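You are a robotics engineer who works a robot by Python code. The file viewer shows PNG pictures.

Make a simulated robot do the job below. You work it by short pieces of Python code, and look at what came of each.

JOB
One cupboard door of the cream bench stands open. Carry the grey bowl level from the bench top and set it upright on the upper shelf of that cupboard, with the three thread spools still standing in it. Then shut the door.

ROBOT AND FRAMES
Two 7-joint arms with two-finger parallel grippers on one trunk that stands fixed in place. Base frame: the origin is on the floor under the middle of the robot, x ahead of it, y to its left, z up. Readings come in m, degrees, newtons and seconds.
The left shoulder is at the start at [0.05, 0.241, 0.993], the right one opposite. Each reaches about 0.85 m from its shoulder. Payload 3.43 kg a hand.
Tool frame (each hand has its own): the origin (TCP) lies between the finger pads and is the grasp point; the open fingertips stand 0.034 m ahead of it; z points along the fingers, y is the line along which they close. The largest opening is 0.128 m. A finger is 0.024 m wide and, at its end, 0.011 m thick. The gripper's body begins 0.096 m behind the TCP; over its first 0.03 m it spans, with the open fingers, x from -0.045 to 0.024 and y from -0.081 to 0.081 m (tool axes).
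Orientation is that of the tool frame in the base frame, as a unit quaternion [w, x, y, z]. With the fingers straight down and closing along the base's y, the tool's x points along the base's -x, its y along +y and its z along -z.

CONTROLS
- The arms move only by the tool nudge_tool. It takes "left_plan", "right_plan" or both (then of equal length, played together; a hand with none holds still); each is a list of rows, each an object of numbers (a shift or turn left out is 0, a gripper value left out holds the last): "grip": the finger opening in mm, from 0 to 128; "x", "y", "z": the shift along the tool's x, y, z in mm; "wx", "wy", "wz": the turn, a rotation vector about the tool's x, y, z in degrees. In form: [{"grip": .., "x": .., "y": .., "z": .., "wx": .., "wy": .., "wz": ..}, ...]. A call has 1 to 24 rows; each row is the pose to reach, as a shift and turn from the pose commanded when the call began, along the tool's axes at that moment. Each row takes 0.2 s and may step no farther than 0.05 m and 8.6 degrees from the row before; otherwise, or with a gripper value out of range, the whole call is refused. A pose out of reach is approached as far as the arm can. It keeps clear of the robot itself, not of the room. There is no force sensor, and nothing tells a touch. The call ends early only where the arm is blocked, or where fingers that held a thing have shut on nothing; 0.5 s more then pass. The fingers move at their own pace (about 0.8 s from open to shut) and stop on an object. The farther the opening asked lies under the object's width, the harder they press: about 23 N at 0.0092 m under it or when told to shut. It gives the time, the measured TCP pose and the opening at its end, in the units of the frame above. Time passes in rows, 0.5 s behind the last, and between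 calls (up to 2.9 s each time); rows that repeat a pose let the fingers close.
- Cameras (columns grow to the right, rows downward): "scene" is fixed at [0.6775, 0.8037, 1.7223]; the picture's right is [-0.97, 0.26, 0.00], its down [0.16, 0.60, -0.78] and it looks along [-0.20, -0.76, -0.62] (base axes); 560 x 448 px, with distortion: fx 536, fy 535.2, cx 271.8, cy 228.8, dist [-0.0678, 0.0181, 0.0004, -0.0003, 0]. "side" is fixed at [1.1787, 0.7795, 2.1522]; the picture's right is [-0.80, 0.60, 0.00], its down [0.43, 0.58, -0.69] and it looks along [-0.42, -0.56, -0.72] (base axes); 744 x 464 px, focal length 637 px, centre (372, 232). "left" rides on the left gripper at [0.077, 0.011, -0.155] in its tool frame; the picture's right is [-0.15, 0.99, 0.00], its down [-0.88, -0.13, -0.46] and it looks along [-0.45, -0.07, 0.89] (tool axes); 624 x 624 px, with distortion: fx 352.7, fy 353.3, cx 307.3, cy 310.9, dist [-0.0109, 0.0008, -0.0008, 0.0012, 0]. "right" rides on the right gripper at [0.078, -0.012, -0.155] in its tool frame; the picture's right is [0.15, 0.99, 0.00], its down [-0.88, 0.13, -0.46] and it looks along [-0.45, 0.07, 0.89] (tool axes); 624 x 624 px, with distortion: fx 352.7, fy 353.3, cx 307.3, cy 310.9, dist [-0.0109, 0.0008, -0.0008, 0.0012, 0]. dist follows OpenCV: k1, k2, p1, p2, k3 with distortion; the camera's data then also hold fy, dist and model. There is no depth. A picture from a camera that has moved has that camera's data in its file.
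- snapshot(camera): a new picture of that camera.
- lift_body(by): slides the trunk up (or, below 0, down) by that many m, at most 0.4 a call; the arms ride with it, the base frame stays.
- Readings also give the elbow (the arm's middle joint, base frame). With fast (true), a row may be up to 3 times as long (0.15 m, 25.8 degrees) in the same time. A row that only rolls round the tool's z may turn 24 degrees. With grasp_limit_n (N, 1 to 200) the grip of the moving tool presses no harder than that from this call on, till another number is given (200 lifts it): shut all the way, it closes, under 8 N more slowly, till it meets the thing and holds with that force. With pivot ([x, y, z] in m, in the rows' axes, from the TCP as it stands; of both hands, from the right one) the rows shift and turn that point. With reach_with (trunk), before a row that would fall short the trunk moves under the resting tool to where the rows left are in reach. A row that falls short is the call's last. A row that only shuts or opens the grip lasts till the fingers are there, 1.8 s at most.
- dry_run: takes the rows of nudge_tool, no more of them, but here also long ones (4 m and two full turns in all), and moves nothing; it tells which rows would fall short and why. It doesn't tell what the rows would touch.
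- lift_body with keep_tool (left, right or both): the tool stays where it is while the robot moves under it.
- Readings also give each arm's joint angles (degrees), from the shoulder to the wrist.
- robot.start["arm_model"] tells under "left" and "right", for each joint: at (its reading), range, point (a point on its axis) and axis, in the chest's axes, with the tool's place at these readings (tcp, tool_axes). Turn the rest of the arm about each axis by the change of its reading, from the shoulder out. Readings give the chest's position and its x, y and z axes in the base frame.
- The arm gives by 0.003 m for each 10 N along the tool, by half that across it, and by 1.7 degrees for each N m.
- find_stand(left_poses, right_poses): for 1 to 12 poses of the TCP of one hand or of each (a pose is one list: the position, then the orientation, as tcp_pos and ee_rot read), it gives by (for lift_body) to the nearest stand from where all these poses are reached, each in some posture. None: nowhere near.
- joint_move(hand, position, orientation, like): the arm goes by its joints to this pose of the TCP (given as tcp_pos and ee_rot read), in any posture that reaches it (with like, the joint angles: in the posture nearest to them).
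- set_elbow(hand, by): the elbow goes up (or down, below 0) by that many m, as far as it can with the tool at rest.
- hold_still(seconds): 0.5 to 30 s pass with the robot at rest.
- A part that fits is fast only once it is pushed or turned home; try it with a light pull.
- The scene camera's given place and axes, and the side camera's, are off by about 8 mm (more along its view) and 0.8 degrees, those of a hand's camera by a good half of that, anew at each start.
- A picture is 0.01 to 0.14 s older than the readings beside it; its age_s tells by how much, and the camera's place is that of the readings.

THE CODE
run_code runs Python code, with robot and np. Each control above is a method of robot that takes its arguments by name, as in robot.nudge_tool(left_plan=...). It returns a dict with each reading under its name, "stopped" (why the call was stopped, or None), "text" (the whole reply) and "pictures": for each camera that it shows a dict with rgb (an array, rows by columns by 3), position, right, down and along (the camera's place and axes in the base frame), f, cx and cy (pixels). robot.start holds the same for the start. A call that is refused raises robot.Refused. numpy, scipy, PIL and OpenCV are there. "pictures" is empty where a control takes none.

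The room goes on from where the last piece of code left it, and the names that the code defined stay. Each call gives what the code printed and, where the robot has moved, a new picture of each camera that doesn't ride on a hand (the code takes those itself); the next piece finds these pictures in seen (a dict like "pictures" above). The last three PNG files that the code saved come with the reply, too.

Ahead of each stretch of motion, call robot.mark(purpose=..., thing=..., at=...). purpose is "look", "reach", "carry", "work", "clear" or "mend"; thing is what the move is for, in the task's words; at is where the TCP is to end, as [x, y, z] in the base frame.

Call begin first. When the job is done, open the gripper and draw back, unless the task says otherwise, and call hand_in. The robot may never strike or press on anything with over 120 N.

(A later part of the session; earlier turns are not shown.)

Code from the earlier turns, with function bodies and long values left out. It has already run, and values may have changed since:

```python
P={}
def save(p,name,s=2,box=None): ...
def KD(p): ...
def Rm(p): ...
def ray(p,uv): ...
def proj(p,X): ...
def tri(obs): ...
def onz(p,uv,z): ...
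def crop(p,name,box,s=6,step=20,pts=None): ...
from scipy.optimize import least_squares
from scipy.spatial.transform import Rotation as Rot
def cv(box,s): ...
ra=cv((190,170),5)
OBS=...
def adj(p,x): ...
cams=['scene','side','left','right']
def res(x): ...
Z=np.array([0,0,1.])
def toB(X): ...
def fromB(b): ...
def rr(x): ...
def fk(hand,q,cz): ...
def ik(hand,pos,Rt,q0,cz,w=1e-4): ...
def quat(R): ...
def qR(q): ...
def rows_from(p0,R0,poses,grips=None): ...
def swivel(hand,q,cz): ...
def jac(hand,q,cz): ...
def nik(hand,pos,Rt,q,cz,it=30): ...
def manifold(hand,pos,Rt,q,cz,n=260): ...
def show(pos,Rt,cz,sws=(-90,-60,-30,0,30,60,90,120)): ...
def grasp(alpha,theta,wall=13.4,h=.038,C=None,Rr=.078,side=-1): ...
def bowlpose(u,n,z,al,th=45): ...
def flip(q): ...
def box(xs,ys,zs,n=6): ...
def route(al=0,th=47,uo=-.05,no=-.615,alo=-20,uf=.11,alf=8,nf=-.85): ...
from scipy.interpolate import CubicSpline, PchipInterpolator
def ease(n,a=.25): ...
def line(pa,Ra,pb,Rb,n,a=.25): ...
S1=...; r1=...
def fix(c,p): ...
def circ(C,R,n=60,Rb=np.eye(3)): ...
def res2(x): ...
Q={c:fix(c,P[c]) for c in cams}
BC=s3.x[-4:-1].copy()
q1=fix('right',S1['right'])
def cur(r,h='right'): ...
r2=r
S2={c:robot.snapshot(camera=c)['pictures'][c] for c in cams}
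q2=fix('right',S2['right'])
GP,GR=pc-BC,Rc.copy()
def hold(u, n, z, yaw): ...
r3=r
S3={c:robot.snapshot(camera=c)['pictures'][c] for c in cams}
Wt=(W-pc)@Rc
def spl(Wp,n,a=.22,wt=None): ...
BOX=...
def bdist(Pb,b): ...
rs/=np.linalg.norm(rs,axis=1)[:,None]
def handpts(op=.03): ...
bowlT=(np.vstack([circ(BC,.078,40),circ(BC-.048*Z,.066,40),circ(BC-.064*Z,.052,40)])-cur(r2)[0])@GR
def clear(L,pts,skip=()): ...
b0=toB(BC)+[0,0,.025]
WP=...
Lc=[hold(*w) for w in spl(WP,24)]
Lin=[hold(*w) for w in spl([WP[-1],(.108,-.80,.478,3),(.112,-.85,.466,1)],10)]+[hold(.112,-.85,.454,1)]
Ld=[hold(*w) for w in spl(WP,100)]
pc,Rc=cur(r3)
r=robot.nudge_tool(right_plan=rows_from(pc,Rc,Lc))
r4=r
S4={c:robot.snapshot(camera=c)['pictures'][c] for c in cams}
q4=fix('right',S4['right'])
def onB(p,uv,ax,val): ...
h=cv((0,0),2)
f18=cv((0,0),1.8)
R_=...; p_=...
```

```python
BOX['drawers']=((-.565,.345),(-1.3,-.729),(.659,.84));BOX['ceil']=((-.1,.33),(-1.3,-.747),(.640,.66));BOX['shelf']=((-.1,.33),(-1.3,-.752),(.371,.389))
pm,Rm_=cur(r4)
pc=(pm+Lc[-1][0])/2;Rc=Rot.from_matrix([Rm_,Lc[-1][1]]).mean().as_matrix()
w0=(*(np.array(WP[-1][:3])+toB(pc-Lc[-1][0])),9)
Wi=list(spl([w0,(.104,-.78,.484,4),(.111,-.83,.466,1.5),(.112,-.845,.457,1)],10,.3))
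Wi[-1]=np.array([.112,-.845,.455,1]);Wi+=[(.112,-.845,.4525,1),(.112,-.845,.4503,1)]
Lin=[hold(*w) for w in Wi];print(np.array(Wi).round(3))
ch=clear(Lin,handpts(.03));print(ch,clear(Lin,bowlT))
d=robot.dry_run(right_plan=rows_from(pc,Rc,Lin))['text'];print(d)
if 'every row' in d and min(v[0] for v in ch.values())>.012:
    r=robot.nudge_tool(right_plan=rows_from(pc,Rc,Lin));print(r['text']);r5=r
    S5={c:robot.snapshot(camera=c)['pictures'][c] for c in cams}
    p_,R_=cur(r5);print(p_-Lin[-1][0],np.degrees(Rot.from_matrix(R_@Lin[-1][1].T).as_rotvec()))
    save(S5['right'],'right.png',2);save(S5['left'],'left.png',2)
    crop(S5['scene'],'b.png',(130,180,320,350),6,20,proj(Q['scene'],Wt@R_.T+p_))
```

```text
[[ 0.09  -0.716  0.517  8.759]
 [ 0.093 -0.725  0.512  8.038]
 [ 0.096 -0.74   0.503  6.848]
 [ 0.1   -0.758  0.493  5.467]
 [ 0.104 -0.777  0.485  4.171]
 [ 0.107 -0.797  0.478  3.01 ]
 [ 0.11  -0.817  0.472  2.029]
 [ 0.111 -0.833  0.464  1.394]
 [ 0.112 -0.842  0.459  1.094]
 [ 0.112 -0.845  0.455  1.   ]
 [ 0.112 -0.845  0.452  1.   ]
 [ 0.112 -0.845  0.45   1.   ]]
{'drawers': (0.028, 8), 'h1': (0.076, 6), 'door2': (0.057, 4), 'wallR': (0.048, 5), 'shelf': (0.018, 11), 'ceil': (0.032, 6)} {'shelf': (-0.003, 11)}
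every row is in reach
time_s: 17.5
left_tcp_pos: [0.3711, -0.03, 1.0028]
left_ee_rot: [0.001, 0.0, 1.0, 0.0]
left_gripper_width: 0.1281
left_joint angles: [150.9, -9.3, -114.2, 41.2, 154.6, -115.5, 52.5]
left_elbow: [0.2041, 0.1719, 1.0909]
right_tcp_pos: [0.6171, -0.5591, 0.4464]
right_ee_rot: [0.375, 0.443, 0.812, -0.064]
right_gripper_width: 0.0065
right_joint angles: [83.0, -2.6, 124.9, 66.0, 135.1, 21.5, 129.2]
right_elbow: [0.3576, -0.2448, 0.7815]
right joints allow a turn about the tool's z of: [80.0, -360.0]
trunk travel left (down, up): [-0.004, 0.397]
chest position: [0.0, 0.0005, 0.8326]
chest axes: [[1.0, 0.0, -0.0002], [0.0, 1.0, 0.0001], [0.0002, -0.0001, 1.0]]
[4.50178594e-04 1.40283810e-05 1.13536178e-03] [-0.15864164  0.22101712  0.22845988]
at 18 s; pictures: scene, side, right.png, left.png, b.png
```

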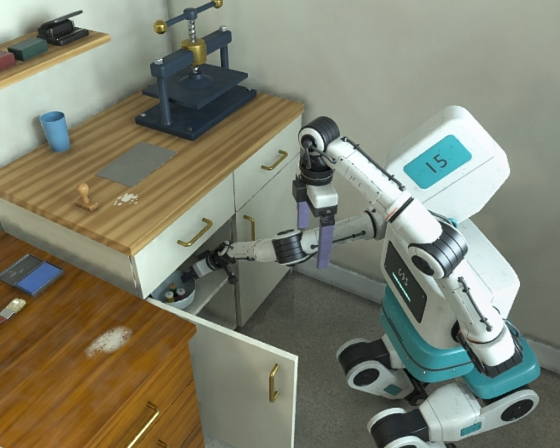

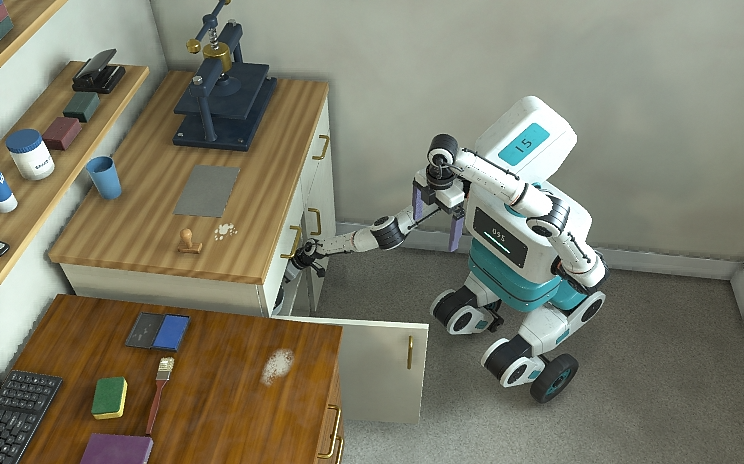

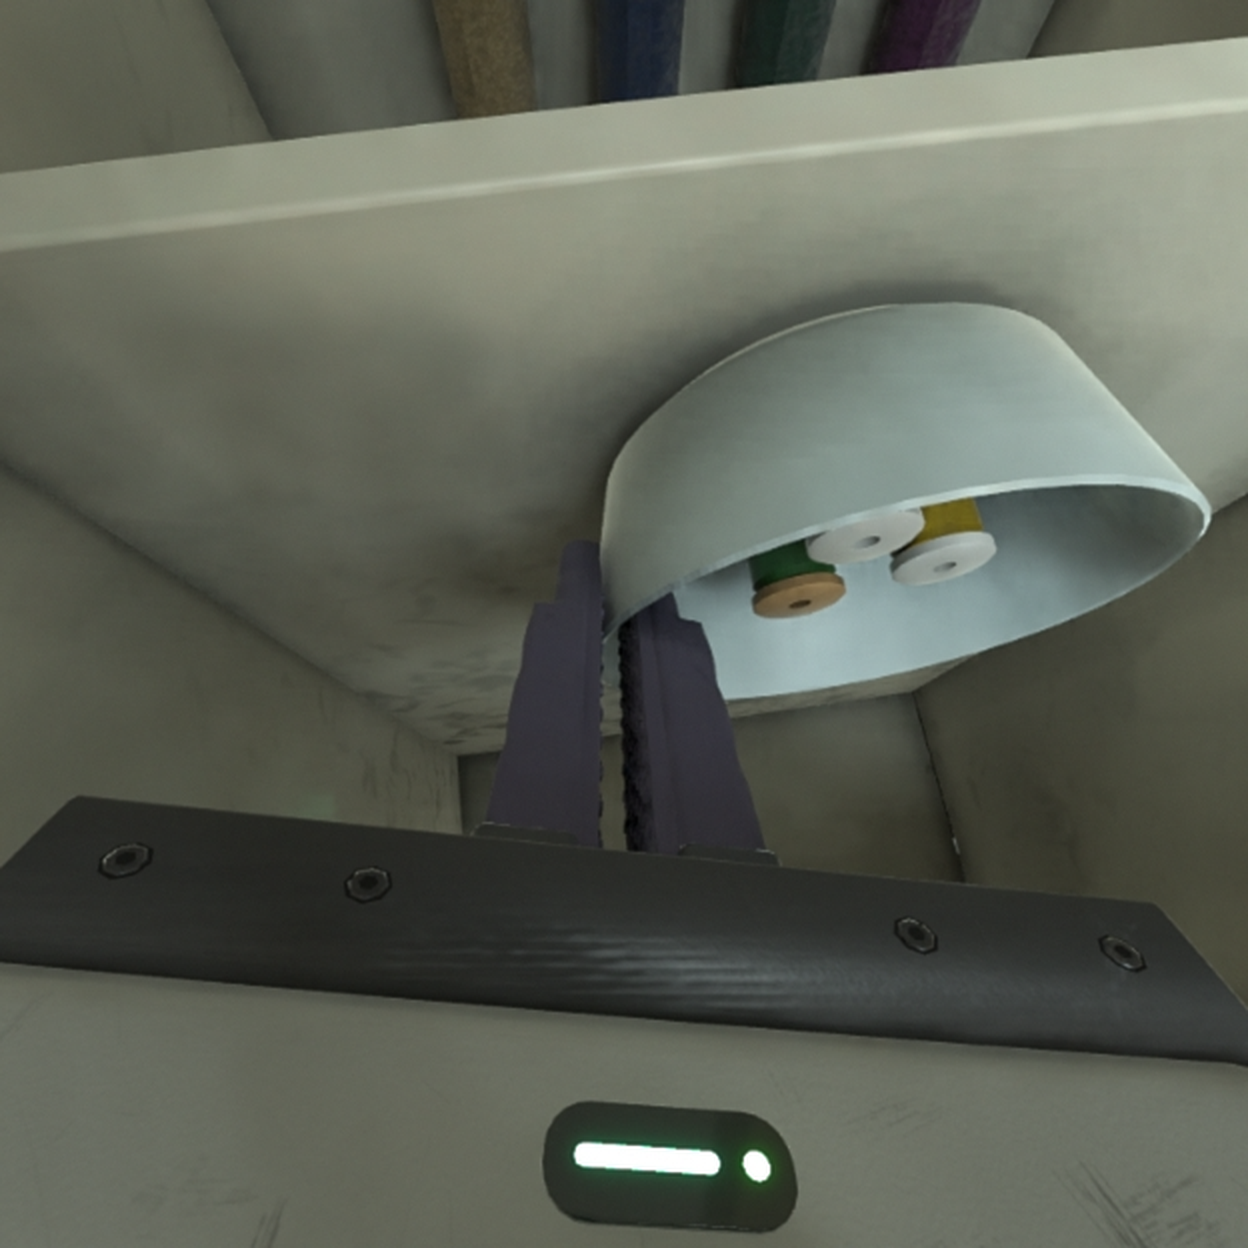

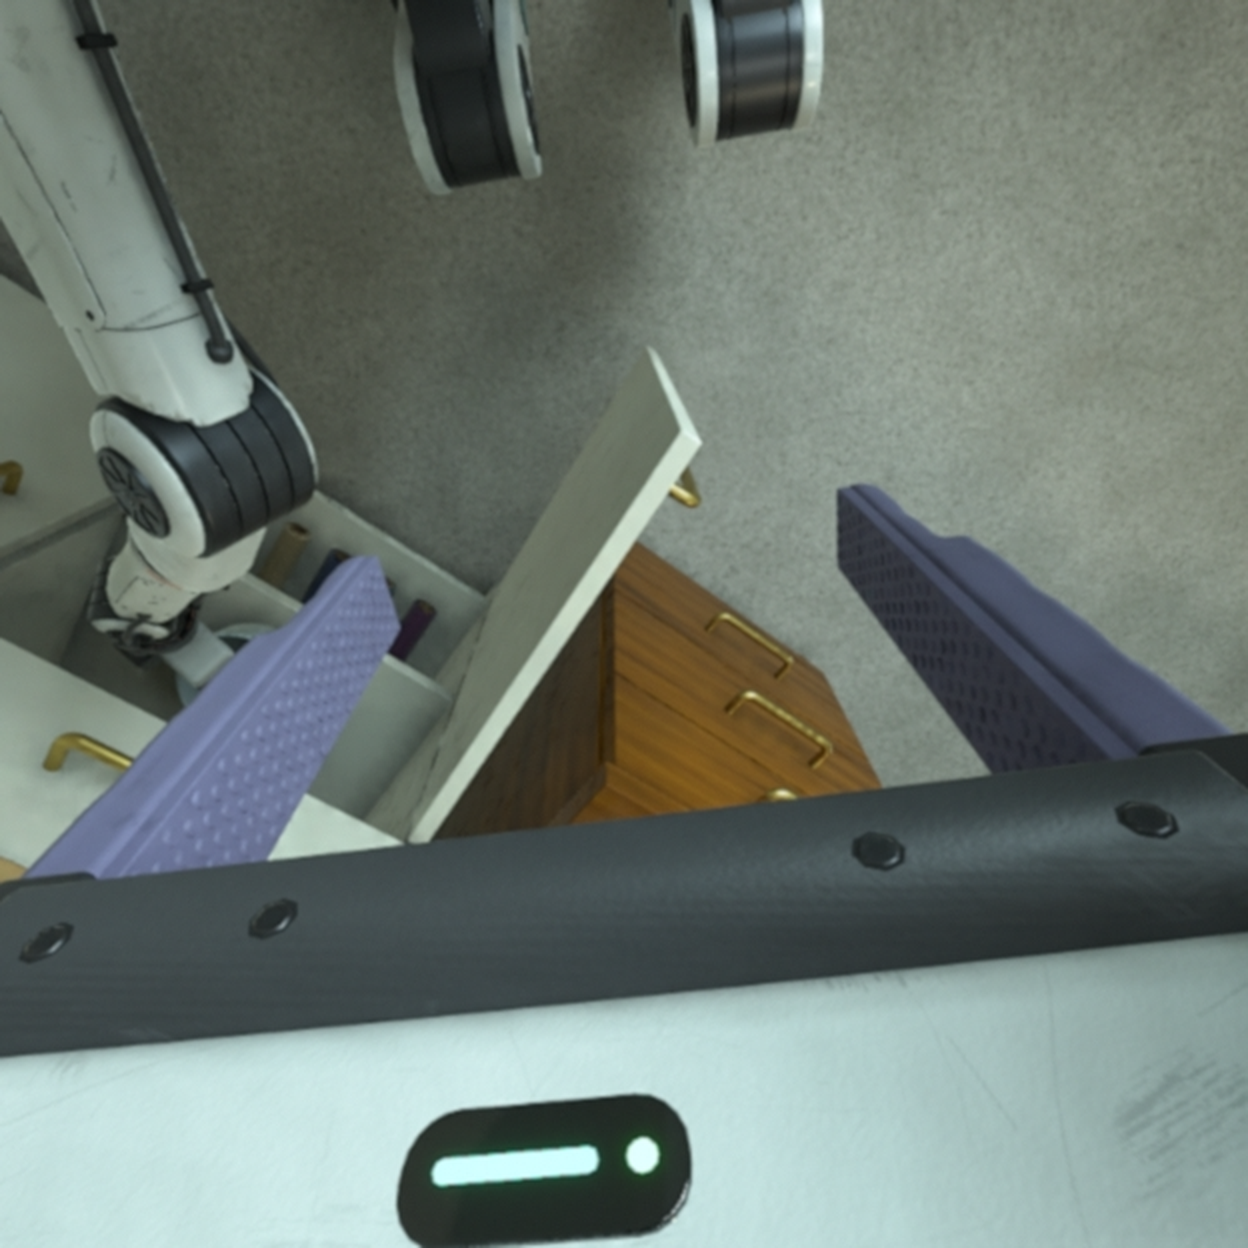

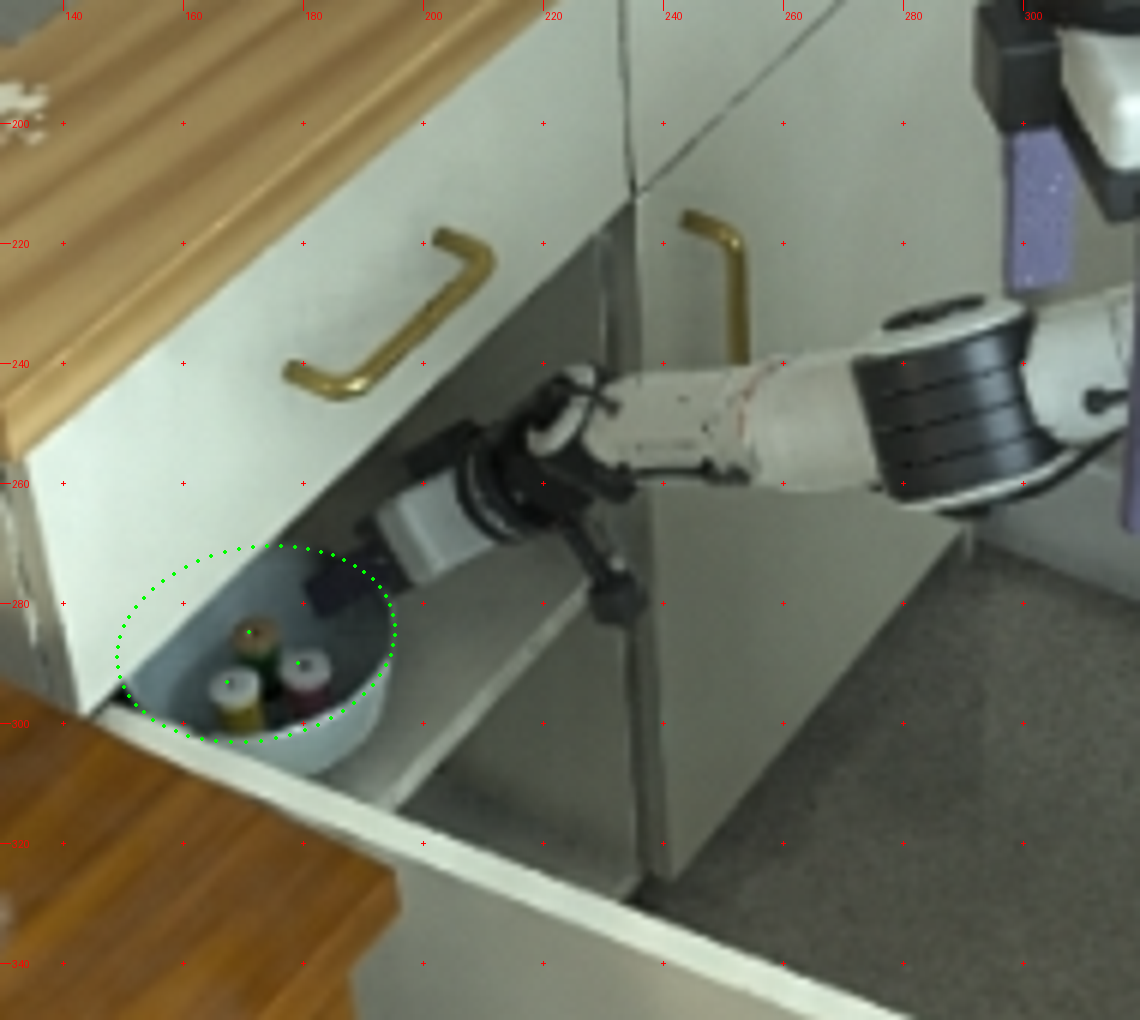

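```python
q5=fix('right',S5['right'])
for uv in [(0,248),(300,216),(600,178),(900,141),(1200,106)]: print(uv,onB(q5,h(*uv),1,-.752).round(4))
g3=cv((200,120),3)
for uv in [(0,97),(350,50),(700,5)]: print('bench',onB(q2,g3(*uv),1,-.7255).round(4))
print(toB(q5['position']),toB(q2['position']))
def edge(p,col,r0,r1):
    a=p['rgb'][r0:r1,col-3:col+4].astype(float).mean((1,2));d=np.abs(np.diff(a));i=d.argmax();w=d[i-2:i+3];return r0+(w*np.arange(i-2,i+3)).sum()/w.sum()
for S in [S2,S3,S4,S5]: print([round(edge(S['right'],c,232,252),2) for c in (540,560)])
save(S2['right'],'a.png',2)
```

```text
(0, 248) [-0.0541 -0.752   0.3917]
(300, 216) [-0.0039 -0.752   0.3924]
(600, 178) [ 0.0473 -0.752   0.3914]
(900, 141) [ 0.1006 -0.752   0.3903]
(1200, 106) [ 0.1566 -0.752   0.3892]
bench [-0.0643 -0.7255  0.8609]
bench [-0.0168 -0.7255  0.861 ]
bench [ 0.0314 -0.7255  0.8614]
[ 0.03503091 -0.66200197  0.50175219] [-0.03367319 -0.6128178   0.97245318]
[np.float64(241.78), np.float64(241.71)]
[np.float64(241.91), np.float64(241.83)]
[np.float64(241.44), np.float64(241.43)]
[np.float64(241.37), np.float64(241.35)]
at 18 s; pictures: a.png
```

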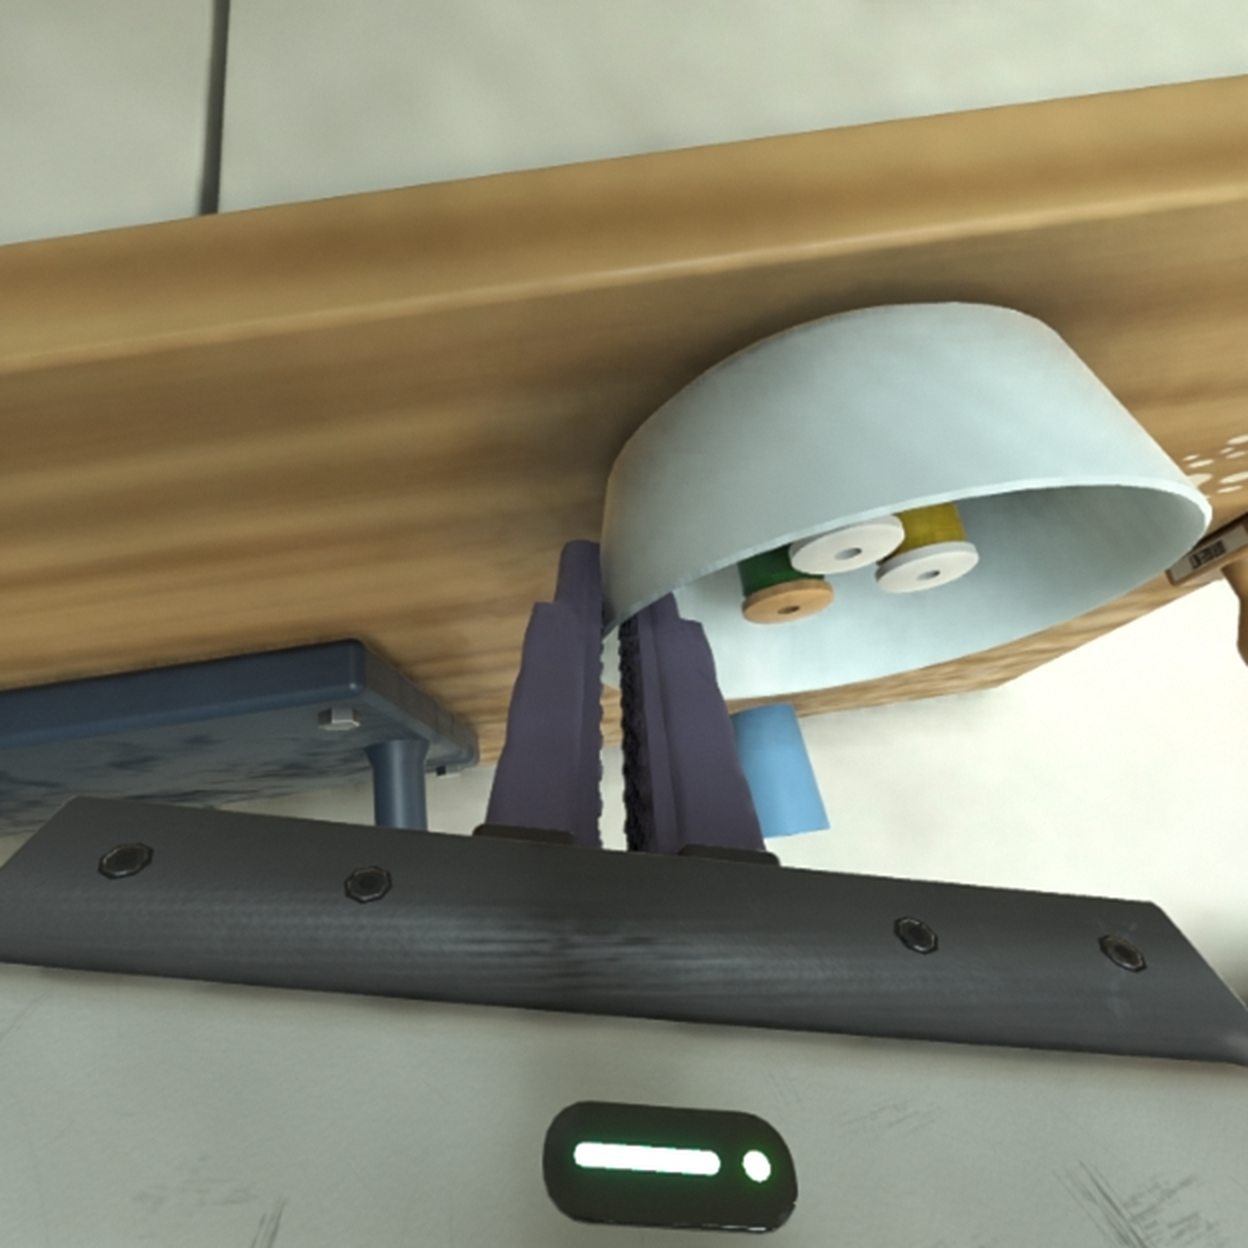

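```python
ims=np.mean([robot.snapshot(camera='right')['pictures']['right']['rgb'].astype(float) for _ in range(2)],0)
e=dict(q5);e['rgb']=np.clip((ims-30)*3,0,255).astype(np.uint8)
crop(e,'a.png',(0,215,320,420),4,40);crop(e,'b.png',(340,215,624,450),4,40)
```

```text
at 18 s; pictures: a.png, b.png
```

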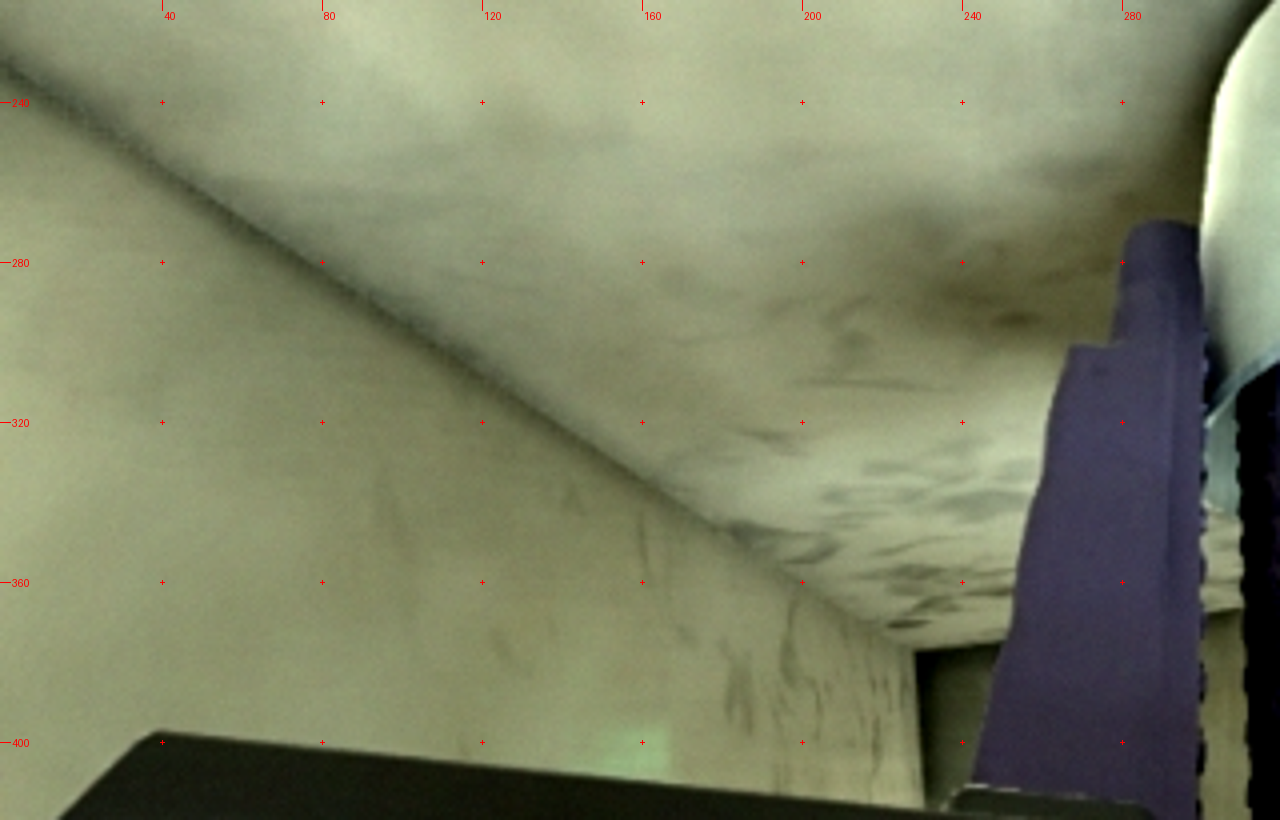

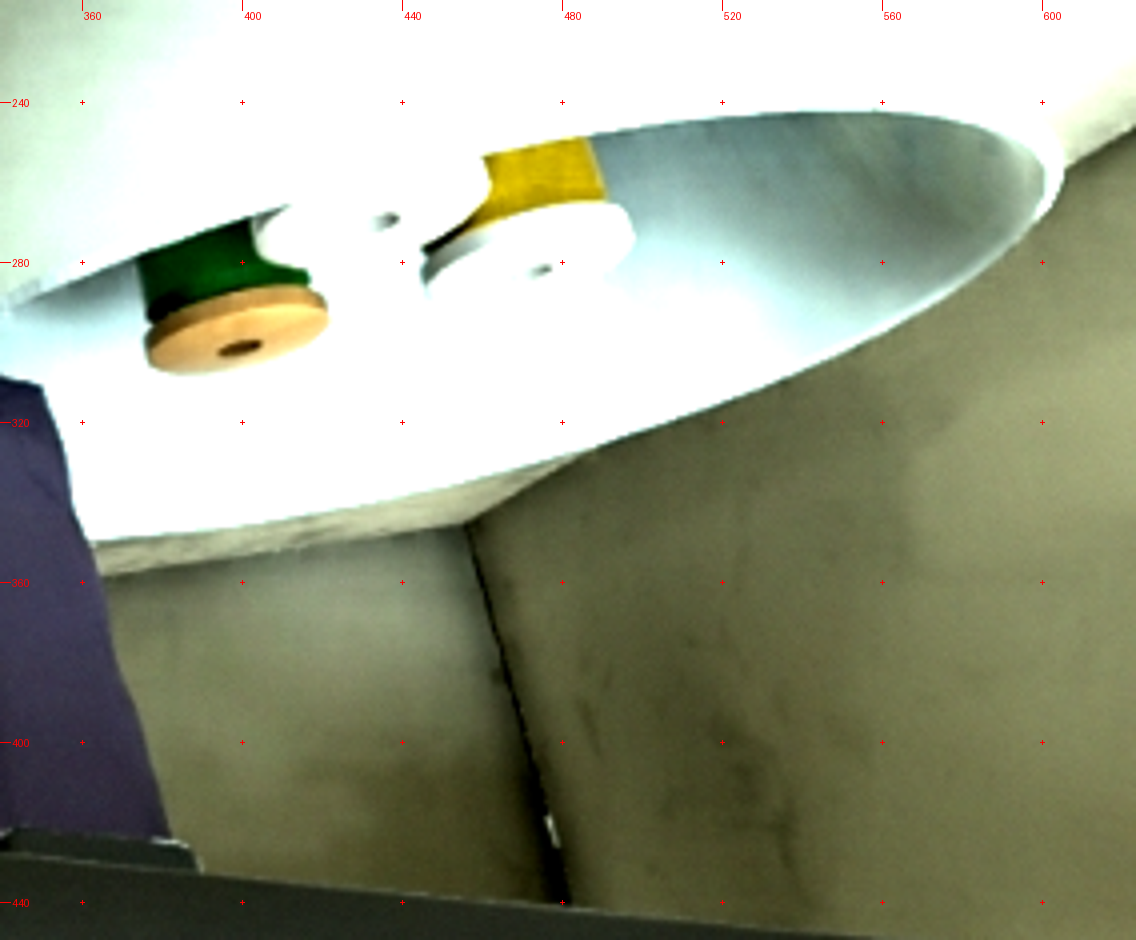

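```python
ka=cv((0,215),4);kb=cv((340,215),4)
RW=[ka(0,62),ka(200,193),ka(400,321),ka(600,451),ka(715,526),ka(915,650)];LW=[kb(1136,127),kb(1068,167),kb(590,452),kb(468,523)]
FE=[h(0,248),h(300,214),h(600,178),h(900,141),h(1200,106)];BE=[ka(915,650),ka(1000,640),kb(104,578),kb(468,523)]
def f(x):
    q=adj(q5,np.r_[0,0,0,x[:3]]);z,ur,nf,nb=x[3:]
    r=[(onB(q,uv,2,z)[0]-ur)*1000 for uv in RW]+[(onB(q,uv,2,z)[0]-ur-.425)*500 for uv in LW]+[(onB(q,uv,2,z)[1]-nf)*2000 for uv in FE]+[(onB(q,uv,2,z)[1]-nb)*200 for uv in BE]
    return r
s5=least_squares(f,[0,0,0,.389,-.1,-.752,-1.3]);print(np.degrees(s5.x[:3]),s5.x[3:],np.round(s5.fun,1))
qq=adj(q5,np.r_[0,0,0,s5.x[:3]])
rim5=[h(*p) for p in [(620,620),(700,573),(800,531),(900,501),(1000,482),(1100,474),(1170,481),(1211,513),(1180,556),(1100,607),(1000,647),(900,674),(800,692),(735,699)]]
for nm,cam in [('now',qq),('grasp',q2)]:
    s6=least_squares(lambda x:[(np.linalg.norm(onz(cam,uv,x[2])[:2]-x[:2])-.0771)*1000 for uv in rim5],fromB([.112,-.845,.452]) if nm=='now' else BC);print(nm,toB(s6.x),np.round(s6.fun,1))
```

```text
[ 0.00359777  0.1779356  -0.56828447] [ 0.39006209 -0.10374509 -0.7523871  -1.30702269] [ 0.6  0.2  0.3 -0.3 -1.   0.3  0.2  0.1  0.2 -0.6  0.4 -0.8 -0.8  0.2
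  1.   1.   0.  -1.5  0.4]
now [ 0.10813819 -0.84566745  0.4506552 ] [-1.7 -1.4  0.4  1.4  1.4  1.1  0.4 -0.7 -2.6 -1.1  1.5  1.1 -0.2  0. ]
grasp [ 0.03782358 -0.79624184  0.92219347] [-1.  -0.6  0.8  1.5  1.1  0.4 -0.4 -1.4 -2.6 -0.1  2.7  1.5 -1.  -1.4]
at 18 s; pictures: none, as the robot has not moved
```

```python
HG=np.array([.344,-.727])
def doorpt(phi,r,off,z):
    f=np.radians(phi);return np.r_[HG+r*np.array([-np.cos(f),np.sin(f)])+off*np.array([np.sin(f),np.cos(f)]),z]
def zdir(head,pitch):
    a,t=np.radians([head,pitch]);return fromB([np.sin(a)*np.cos(t),-np.cos(a)*np.cos(t),-np.sin(t)])
def aim(R,z):
    v=np.cross(R[:,2],z);s_=np.linalg.norm(v);return Rot.from_rotvec(v/s_*np.arctan2(s_,R[:,2]@z)).as_matrix()@R
def ori(head,pitch,roll=0):
    z=zdir(head,pitch);y=np.cross(Z,z);y/=np.linalg.norm(y);return np.array([np.cross(y,z),y,z]).T@Rot.from_euler('z',roll,degrees=True).as_matrix()
def tip(b,R): return fromB(b)-.034*R[:,2],R
pr,Rr_=cur(r5);pL,RL=cur(r5,'left')
zb=toB(Rr_[:,2]);hd=np.degrees(np.arctan2(zb[0],-zb[1]));pt=np.degrees(-np.arcsin(zb[2]));rl=np.degrees(Rot.from_matrix(ori(hd,pt).T@Rr_).as_rotvec())[2];print(hd,pt,rl,toB(pr+.034*Rr_[:,2]))
for rr in [.33,.25]:
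  for hp in [(-30,45),(-35,30),(-20,30)]:
    L=[tip(doorpt(86,rr,.04,.70),aim(RL,zdir(hp[0],72))),tip(doorpt(86,rr,.03,.615),aim(RL,zdir(hp[0],68)))]
    phis=[75,60,50,45,40,35,30,25]
    for ph in phis: L.append(tip(doorpt(ph,rr,.01,.615),aim(RL,zdir(hp[0],np.interp(ph,[35,86],[hp[1],68])))))
    print('left',rr,hp,robot.dry_run(left_plan=rows_from(pL,RL,L))['text'][:170])
for ph0 in [50,40]:
 for rr in [.33,.25]:
  for hp in [(60,50),(80,50),(80,35)]:
    L=[(pr-.065*Rr_[:,2],Rr_),tip([.02,-.68,.56],ori(25,46,rl)),tip([.0,-.62,.70],ori(50,48,rl)),tip(doorpt(ph0,rr,.04,.69),ori(*hp,rl)),tip(doorpt(ph0,rr,.03,.62),ori(*hp,rl))]
    for ph in [30,20,10,0]: L.append(tip(doorpt(ph,rr,.01,.62),ori(np.interp(ph,[0,ph0],[30,hp[0]]),np.interp(ph,[0,ph0],[42,hp[1]]),rl)))
    print('right',ph0,rr,hp,robot.dry_run(right_plan=rows_from(pr,Rr_,L))['text'][:170])
```

```text
6.699431264673483 45.28773260566436 18.930237702621326 [ 0.04380279 -0.85545626  0.42223794]
left 0.33 (-30, 45) left hand would fall short: row 5, 6, 7, 8, 9, 10 (row 5: the arm would meet the other arm; short by 0.021 m and 2.0 degrees; no clear posture reaches the last pose from 
left 0.33 (-35, 30) left hand would fall short: row 6, 7, 8, 9, 10 (row 6: the arm would meet the other arm; short by 0.025 m and 3.0 degrees; no clear posture reaches the last pose from her
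left 0.33 (-20, 30) left hand would fall short: row 5, 6, 7, 8, 9, 10 (row 5: the arm would meet the robot's body; short by 0.055 m and 8.0 degrees; no clear posture reaches the last pose fr
left 0.25 (-30, 45) left hand would fall short: row 9, 10 (row 9: the arm would meet the robot's body; short by 0.011 m and 0.0 degrees; no clear posture reaches the last pose from here; it 
left 0.25 (-35, 30) every row is in reach
left 0.25 (-20, 30) left hand would fall short: row 6, 7, 8, 9, 10 (row 6: the arm would meet the robot's body; short by 0.016 m and 3.0 degrees; the last pose is in reach with the trunk mov
right 50 0.33 (60, 50) right hand would fall short: row 4, 5, 6 (row 4: the arm would meet the robot's body; short by 0.221 m and 10.0 degrees; another posture of the arm reaches the last pose;
right 50 0.33 (80, 50) right hand would fall short: row 4, 5 (row 4: the arm would meet the robot's body; short by 0.192 m and 26.0 degrees; another posture of the arm reaches the last pose; wi
right 50 0.33 (80, 35) right hand would fall short: row 4, 5 (row 4: joint 4 at its end (1 is at the shoulder); short by 0.034 m and 5.0 degrees; another posture of the arm reaches the last pos
right 50 0.25 (60, 50) right hand would fall short: row 4, 5, 6 (row 4: the arm would meet the robot's body; short by 0.226 m and 10.0 degrees; another posture of the arm reaches the last pose;
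right 50 0.25 (80, 50) right hand would fall short: row 4, 5, 6 (row 4: the arm would meet the robot's body; short by 0.209 m and 27.0 degrees; another posture of the arm reaches the last pose;
right 50 0.25 (80, 35) right hand would fall short: row 4, 5 (row 4: the arm would meet the robot's body; short by 0.007 m and 1.0 degrees; another posture of the arm reaches the last pose; wit
right 40 0.33 (60, 50) right hand would fall short: row 4, 5 (row 4: the arm would meet the robot's body; short by 0.164 m and 10.0 degrees; another posture of the arm reaches the last pose; wi
right 40 0.33 (80, 50) every row is in reach
right 40 0.33 (80, 35) every row is in reach
right 40 0.25 (60, 50) right hand would fall short: row 4, 5, 6 (row 4: the arm would meet the robot's body; short by 0.183 m and 10.0 degrees; another posture of the arm reaches the last pose;
right 40 0.25 (80, 50) right hand would fall short: row 4 (row 4: the arm would meet the robot's body; short by 0.166 m and 27.0 degrees; another posture of the arm reaches the last pose; with 
right 40 0.25 (80, 35) every row is in reach
at 18 s; pictures: scene, side
```

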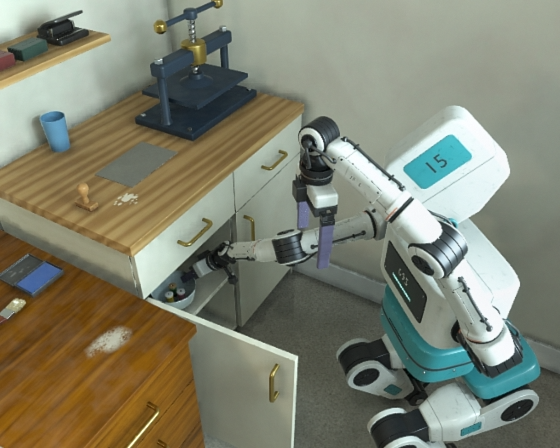

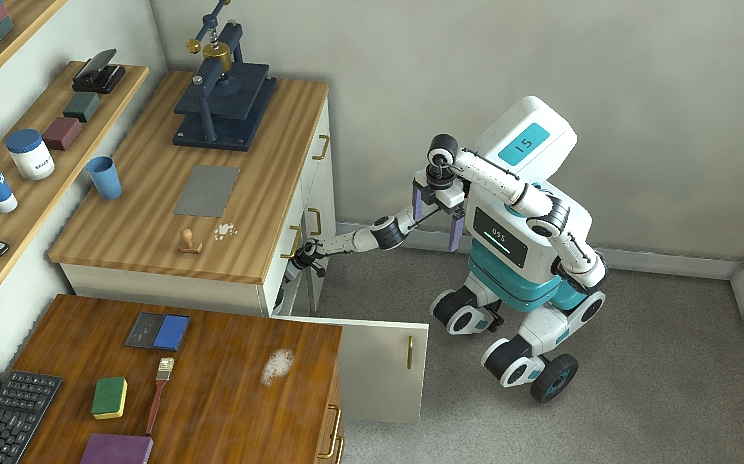

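```python
t0_=toB(pr+.034*Rr_[:,2])
WR=[(*t0_,hd,pt,rl),(*(t0_-.04*zb),hd,pt,rl),(*(t0_-.08*zb),hd+1,pt,rl),(.027,-.73,.54,19,45,rl),(.01,-.655,.635,42,44,rl),(.005,-.605,.695,58,42,rl)]
Ww=spl(WR,16,.3);print(Ww.round(3))
Lw=[tip(w[:3],ori(*w[3:])) for w in Ww]
fol=[tip(doorpt(32,.33,.04,.68),ori(70,40,rl)),tip(doorpt(32,.33,.03,.62),ori(70,40,rl))]+[tip(doorpt(ph,.33,.01,.62),ori(25+ph*1.4,40,rl)) for ph in (20,10,0)]
print(clear(Lw,handpts(.028)))
BW=np.vstack([circ(fromB([.110,-.845,.451-d_]),.0771-d_*.24-.0015,120) for d_ in (0,.01,.02,.03,.04)])
def fingerdist(p,R,op):
    T=(BW-p)@R;return min(bdist(T,((-.012,.012),(op/2,op/2+.015),(-.1,.034))),bdist(T,((-.012,.012),(-op/2-.015,-op/2),(-.1,.034))))
print([round(fingerdist(p,R,.028),3) for p,R in Lw[:8]])
d=robot.dry_run(right_plan=rows_from(pr,Rr_,Lw+fol))['text'];print(d)
if 'every row' in d and min(fingerdist(p,R,.028) for p,R in Lw)>.005:
    robot.mark(purpose='clear',thing='grey bowl',at=[float(v) for v in Lw[-1][0]])
    r=robot.nudge_tool(right_plan=[{'grip':28}]+rows_from(pr,Rr_,Lw));print(r['text']);r6=r
    S6={c:robot.snapshot(camera=c)['pictures'][c] for c in cams}
    save(S6['right'],'right.png',2)
    crop(S6['scene'],'b.png',(130,180,320,350),6,20)
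```

```text
[[ 4.4000e-02 -8.5300e-01  4.2500e-01  6.6880e+00  4.5287e+01  1.8930e+01]
 [ 4.3000e-02 -8.4500e-01  4.3300e-01  6.6600e+00  4.5286e+01  1.8930e+01]
 [ 4.1000e-02 -8.3300e-01  4.4500e-01  6.6660e+00  4.5286e+01  1.8930e+01]
 [ 3.9000e-02 -8.1500e-01  4.6400e-01  6.9270e+00  4.5293e+01  1.8930e+01]
 [ 3.6000e-02 -7.9200e-01  4.8600e-01  8.3780e+00  4.5274e+01  1.8930e+01]
 [ 3.3000e-02 -7.6600e-01  5.0800e-01  1.1816e+01  4.5183e+01  1.8930e+01]
 [ 2.9000e-02 -7.4000e-01  5.3000e-01  1.6629e+01  4.5056e+01  1.8930e+01]
 [ 2.4000e-02 -7.1700e-01  5.5300e-01  2.2203e+01  4.4931e+01  1.8930e+01]
 [ 1.9000e-02 -6.9700e-01  5.7800e-01  2.8170e+01  4.4783e+01  1.8930e+01]
 [ 1.5000e-02 -6.7800e-01  6.0400e-01  3.4408e+01  4.4534e+01  1.8930e+01]
 [ 1.1000e-02 -6.5800e-01  6.3000e-01  4.0842e+01  4.4102e+01  1.8930e+01]
 [ 8.0000e-03 -6.4000e-01  6.5400e-01  4.6960e+01  4.3475e+01  1.8930e+01]
 [ 6.0000e-03 -6.2500e-01  6.7200e-01  5.1780e+01  4.2864e+01  1.8930e+01]
 [ 6.0000e-03 -6.1400e-01  6.8500e-01  5.5234e+01  4.2390e+01  1.8930e+01]
 [ 5.0000e-03 -6.0700e-01  6.9200e-01  5.7308e+01  4.2098e+01  1.8930e+01]
 [ 5.0000e-03 -6.0500e-01  6.9500e-01  5.8000e+01  4.2000e+01  1.8930e+01]]
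{'drawers': (0.025, 4), 'h1': (0.065, 3), 'door2': (0.06, 4), 'wallR': (0.049, 0), 'shelf': (0.022, 0), 'ceil': (0.023, 3)}
[np.float64(0.01), np.float64(0.01), np.float64(0.01), np.float64(0.013), np.float64(0.032), np.float64(0.061), np.float64(0.093), np.float64(0.126)]
every row is in reach
time_s: 22.1
left_tcp_pos: [0.371, -0.03, 1.0029]
left_ee_rot: [0.001, 0.0, 1.0, 0.0]
left_gripper_width: 0.1281
left_joint angles: [150.9, -9.2, -114.2, 41.4, 154.6, -115.4, 52.6]
left_elbow: [0.2041, 0.1719, 1.0909]
right_tcp_pos: [0.4055, -0.4286, 0.7182]
right_ee_rot: [0.392, 0.048, 0.912, 0.113]
right_gripper_width: 0.0274
right_joint angles: [123.6, -10.1, 104.7, 129.6, 106.3, 94.1, 68.3]
right_elbow: [0.3066, -0.2047, 0.9992]
right joints allow a turn about the tool's z of: [100.0, -250.0]
trunk travel left (down, up): [-0.004, 0.397]
chest position: [-0.0001, 0.0006, 0.833]
chest axes: [[1.0, 0.0, 0.0], [0.0, 1.0, 0.0], [0.0, 0.0, 1.0]]
at 22 s; pictures: scene, side, right.png, b.png
```

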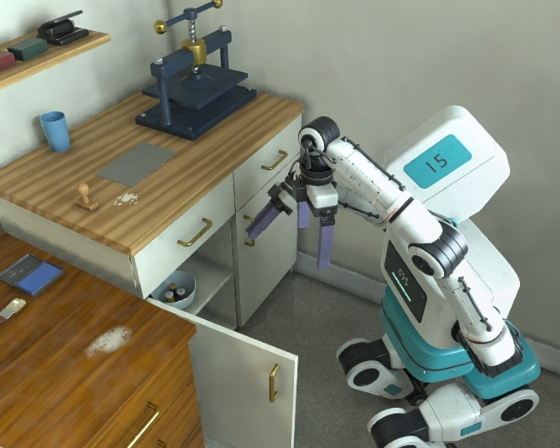

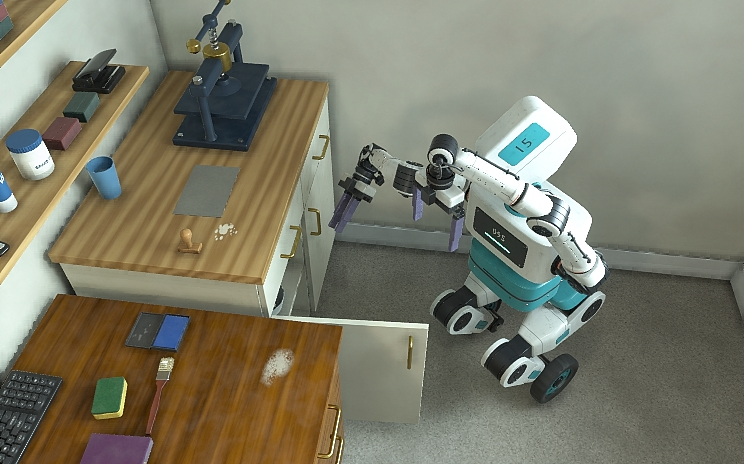

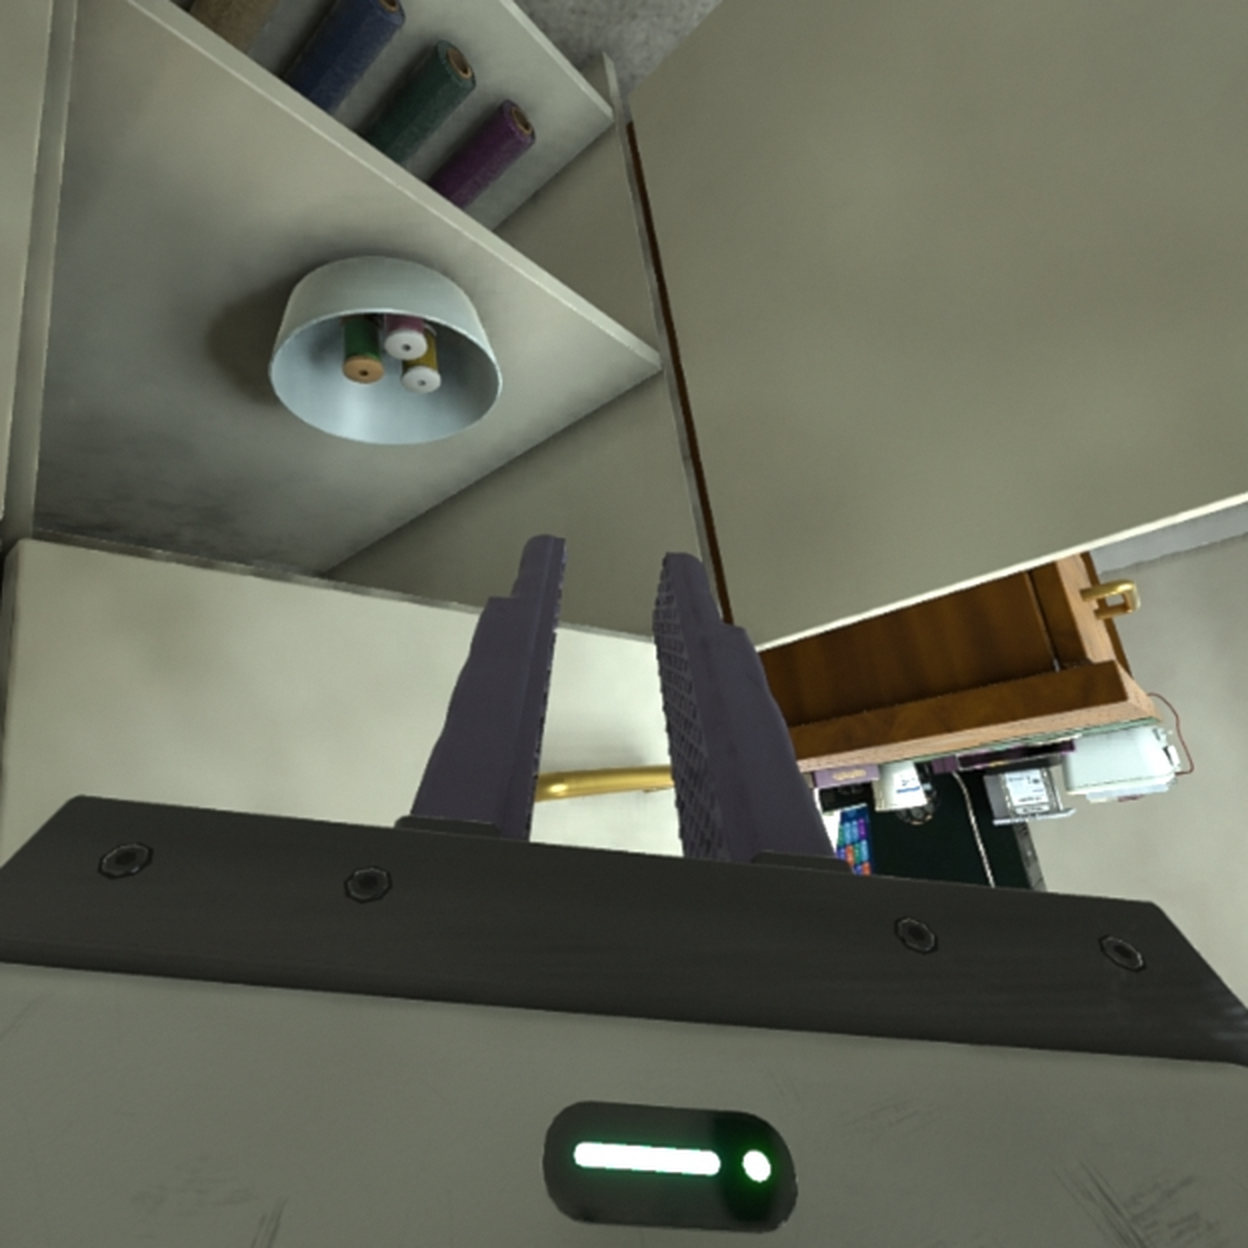

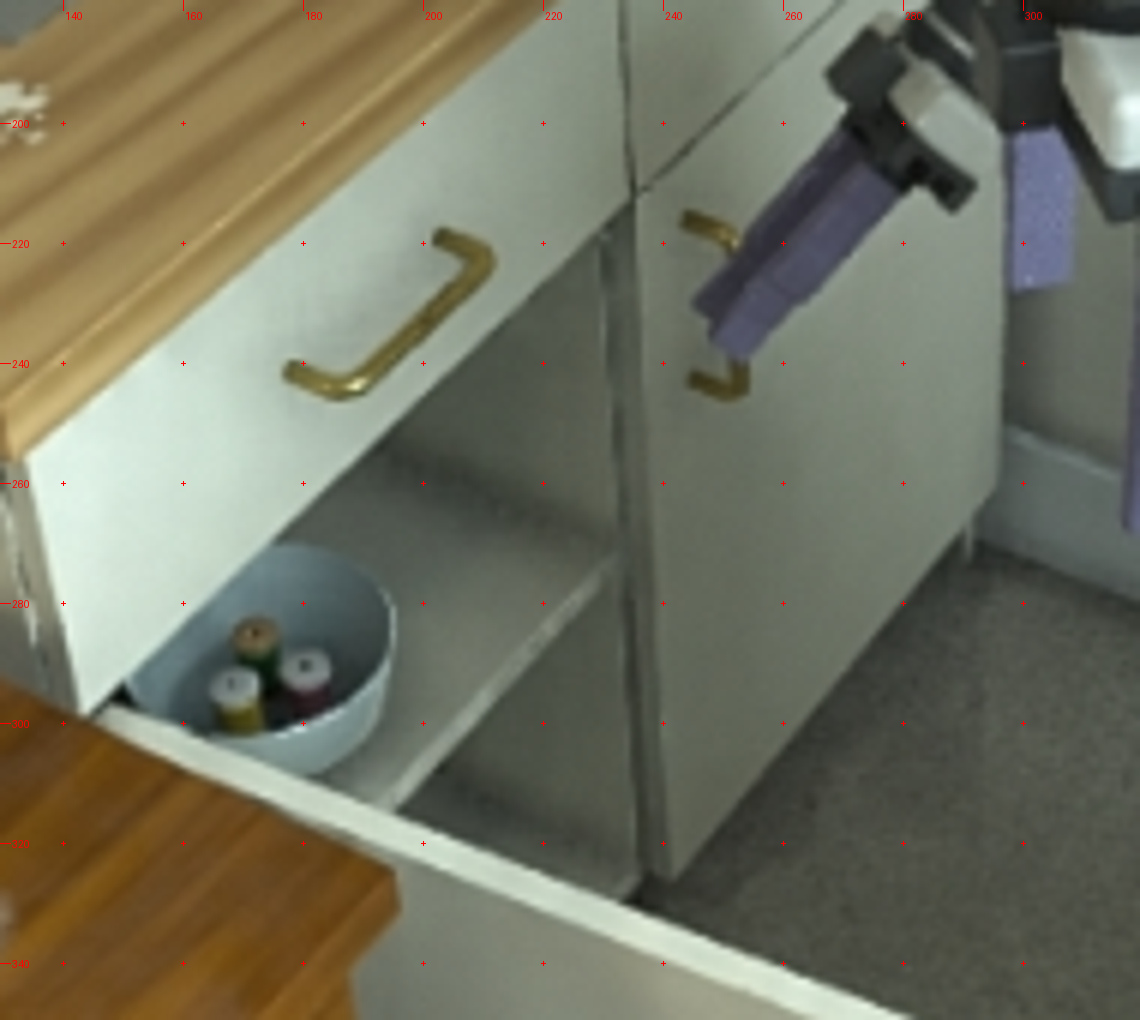

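```python
def doorframe(Pb,phi):
    f=np.radians(phi);d=Pb[:,:2]-HG;return np.c_[d@[-np.cos(f),np.sin(f)],d@[np.sin(f),np.cos(f)],Pb[:,2]]
TIP=box((-.012,.012),(-.011,.011),(.034,.02),3)
def press(phi,r,z,R,gap=0,T=TIP):
    p,_=tip(doorpt(phi,r,0,z),R);o=doorframe(toB(T@R.T+p),phi)[:,1].min();return tip(doorpt(phi,r,gap-o,z),R)
def doorclear(L,phis,op=0.0):
    H=handpts(op);o=[]
    for (p,R),ph in zip(L,phis):
        X=doorframe(toB(H@R.T+p),ph);o.append((round(bdist(X,((0,.453),(-.018,0),(.09,.657)))*1000),round(bdist(X,((.395,.41),(0,.043),(.48,.62)))*1000)))
    return o
pL,RL=cur(r6,'left');PH0=85.8
def RLd(ph): return aim(RL,zdir(-35,np.interp(ph,[28,86],[30,66])))
tl=toB(pL+.034*RL[:,2])
e_=press(PH0,.29,.61,RLd(PH0),.006);eb=toB(e_[0]+.034*e_[1][:,2])
Wl=spl([(*tl,89.8),(.318,-.355,.82,78),(.356,-.418,.68,69),(*eb,66.1)],13,.28)
La=[tip(w[:3],aim(RL,zdir(-35,w[3]))) for w in Wl]
phs=PH0+1.2+(29-PH0-1.2)*ease(18,.3)
Ls=[press(ph,np.interp(ph,[29,86],[.265,.29]),.61,RLd(ph)) for ph in phs]
print(max(np.linalg.norm(La[i+1][0]-La[i][0]) for i in range(12)))
print(clear(La,handpts(0),['opendoor']),doorclear(La,[PH0]*13))
print(clear(Ls,handpts(0),['opendoor']),doorclear(Ls,phs))
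print(robot.dry_run(left_plan=rows_from(pL,RL,La[::2]+Ls[1:]))['text'])
print(robot.dry_run(left_plan=rows_from(pL,RL,La[::2]+Ls[2:]+[press(24,.26,.61,RLd(24))]))['text'])
```

```text
0.04447546797359517
{'desk': (0.065, 12)} [(309, 349), (293, 333), (267, 306), (232, 270), (195, 232), (158, 195), (122, 160), (87, 128), (52, 101), (19, 86), (11, 78), (7, 75), (6, 74)]
{'desk': (0.065, 0)} [(0, 74), (0, 74), (0, 75), (0, 76), (0, 77), (0, 79), (0, 82), (0, 86), (0, 90), (0, 95), (0, 100), (0, 106), (0, 109), (0, 112), (0, 114), (0, 115), (0, 116), (0, 116)]
every row is in reach
every row is in reach
at 22 s; pictures: scene, side
```

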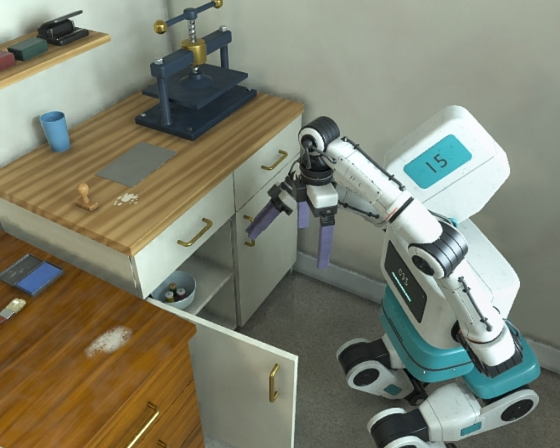

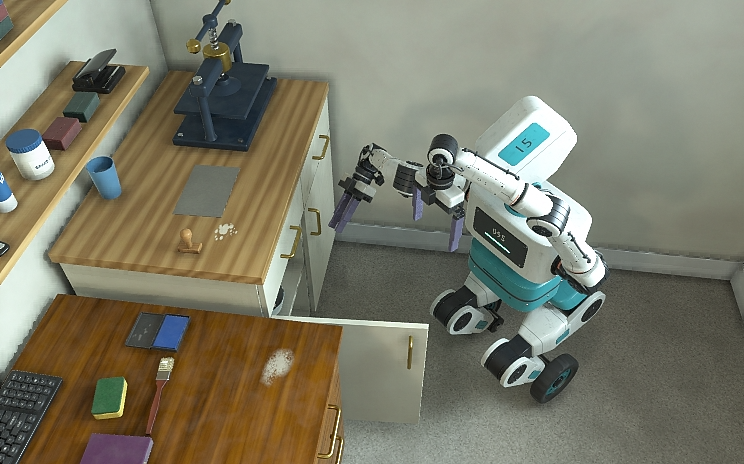

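```python
robot.mark(purpose='reach',thing='cupboard door',at=[float(v) for v in La[-1][0]])
r=robot.nudge_tool(left_plan=rows_from(pL,RL,La,[0]*len(La)));r7=r
p_,R_=cur(r,'left');print(r['stopped'],p_-La[-1][0],r['left_gripper_width'])
d=robot.dry_run(left_plan=rows_from(p_,R_,Ls))['text'];print(d)
if r['stopped'] is None and np.linalg.norm(p_-La[-1][0])<.007 and 'every row' in d:
    robot.mark(purpose='work',thing='cupboard door',at=[float(v) for v in Ls[-1][0]])
    r=robot.nudge_tool(left_plan=rows_from(p_,R_,Ls));r8=r
    print(cur(r,'left')[0]-Ls[-1][0])
print(r['text'])
S8={c:robot.snapshot(camera=c)['pictures'][c] for c in cams}
save(S8['right'],'right.png',1.5);save(S8['left'],'left.png',1.5)
crop(S8['side'],'b.png',(240,170,440,370),6,20,proj(Q['side'],[fromB(doorpt(ph,.453,0,.656)) for ph in (0,10,20,25,29)]))
```

```text
None [0.00044004 0.00044927 0.00031537] 0.0001
every row is in reach
[ 0.00099387 -0.00233775 -0.00071797]
time_s: 29.0
left_tcp_pos: [0.4964, -0.3101, 0.6266]
left_ee_rot: [0.087, 0.001, 0.869, -0.487]
left_gripper_width: 0.0001
left_joint angles: [89.8, -11.8, -107.8, 60.9, 124.0, -17.0, 51.2]
left_elbow: [0.3493, 0.1582, 0.8251]
right_tcp_pos: [0.4056, -0.4286, 0.7179]
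right_ee_rot: [0.392, 0.048, 0.912, 0.113]
right_gripper_width: 0.0274
right_joint angles: [123.5, -10.1, 104.8, 129.6, 106.4, 94.0, 68.3]
right_elbow: [0.3093, -0.2089, 1.0016]
left joints allow a turn about the tool's z of: [230.0, -150.0]
trunk travel left (down, up): [-0.004, 0.397]
chest position: [-0.0011, -0.0002, 0.8332]
chest axes: [[1.0, 0.0, 0.0], [0.0, 1.0, 0.0], [0.0, 0.0, 1.0]]
at 29 s; pictures: scene, side, right.png, left.png, b.png
```

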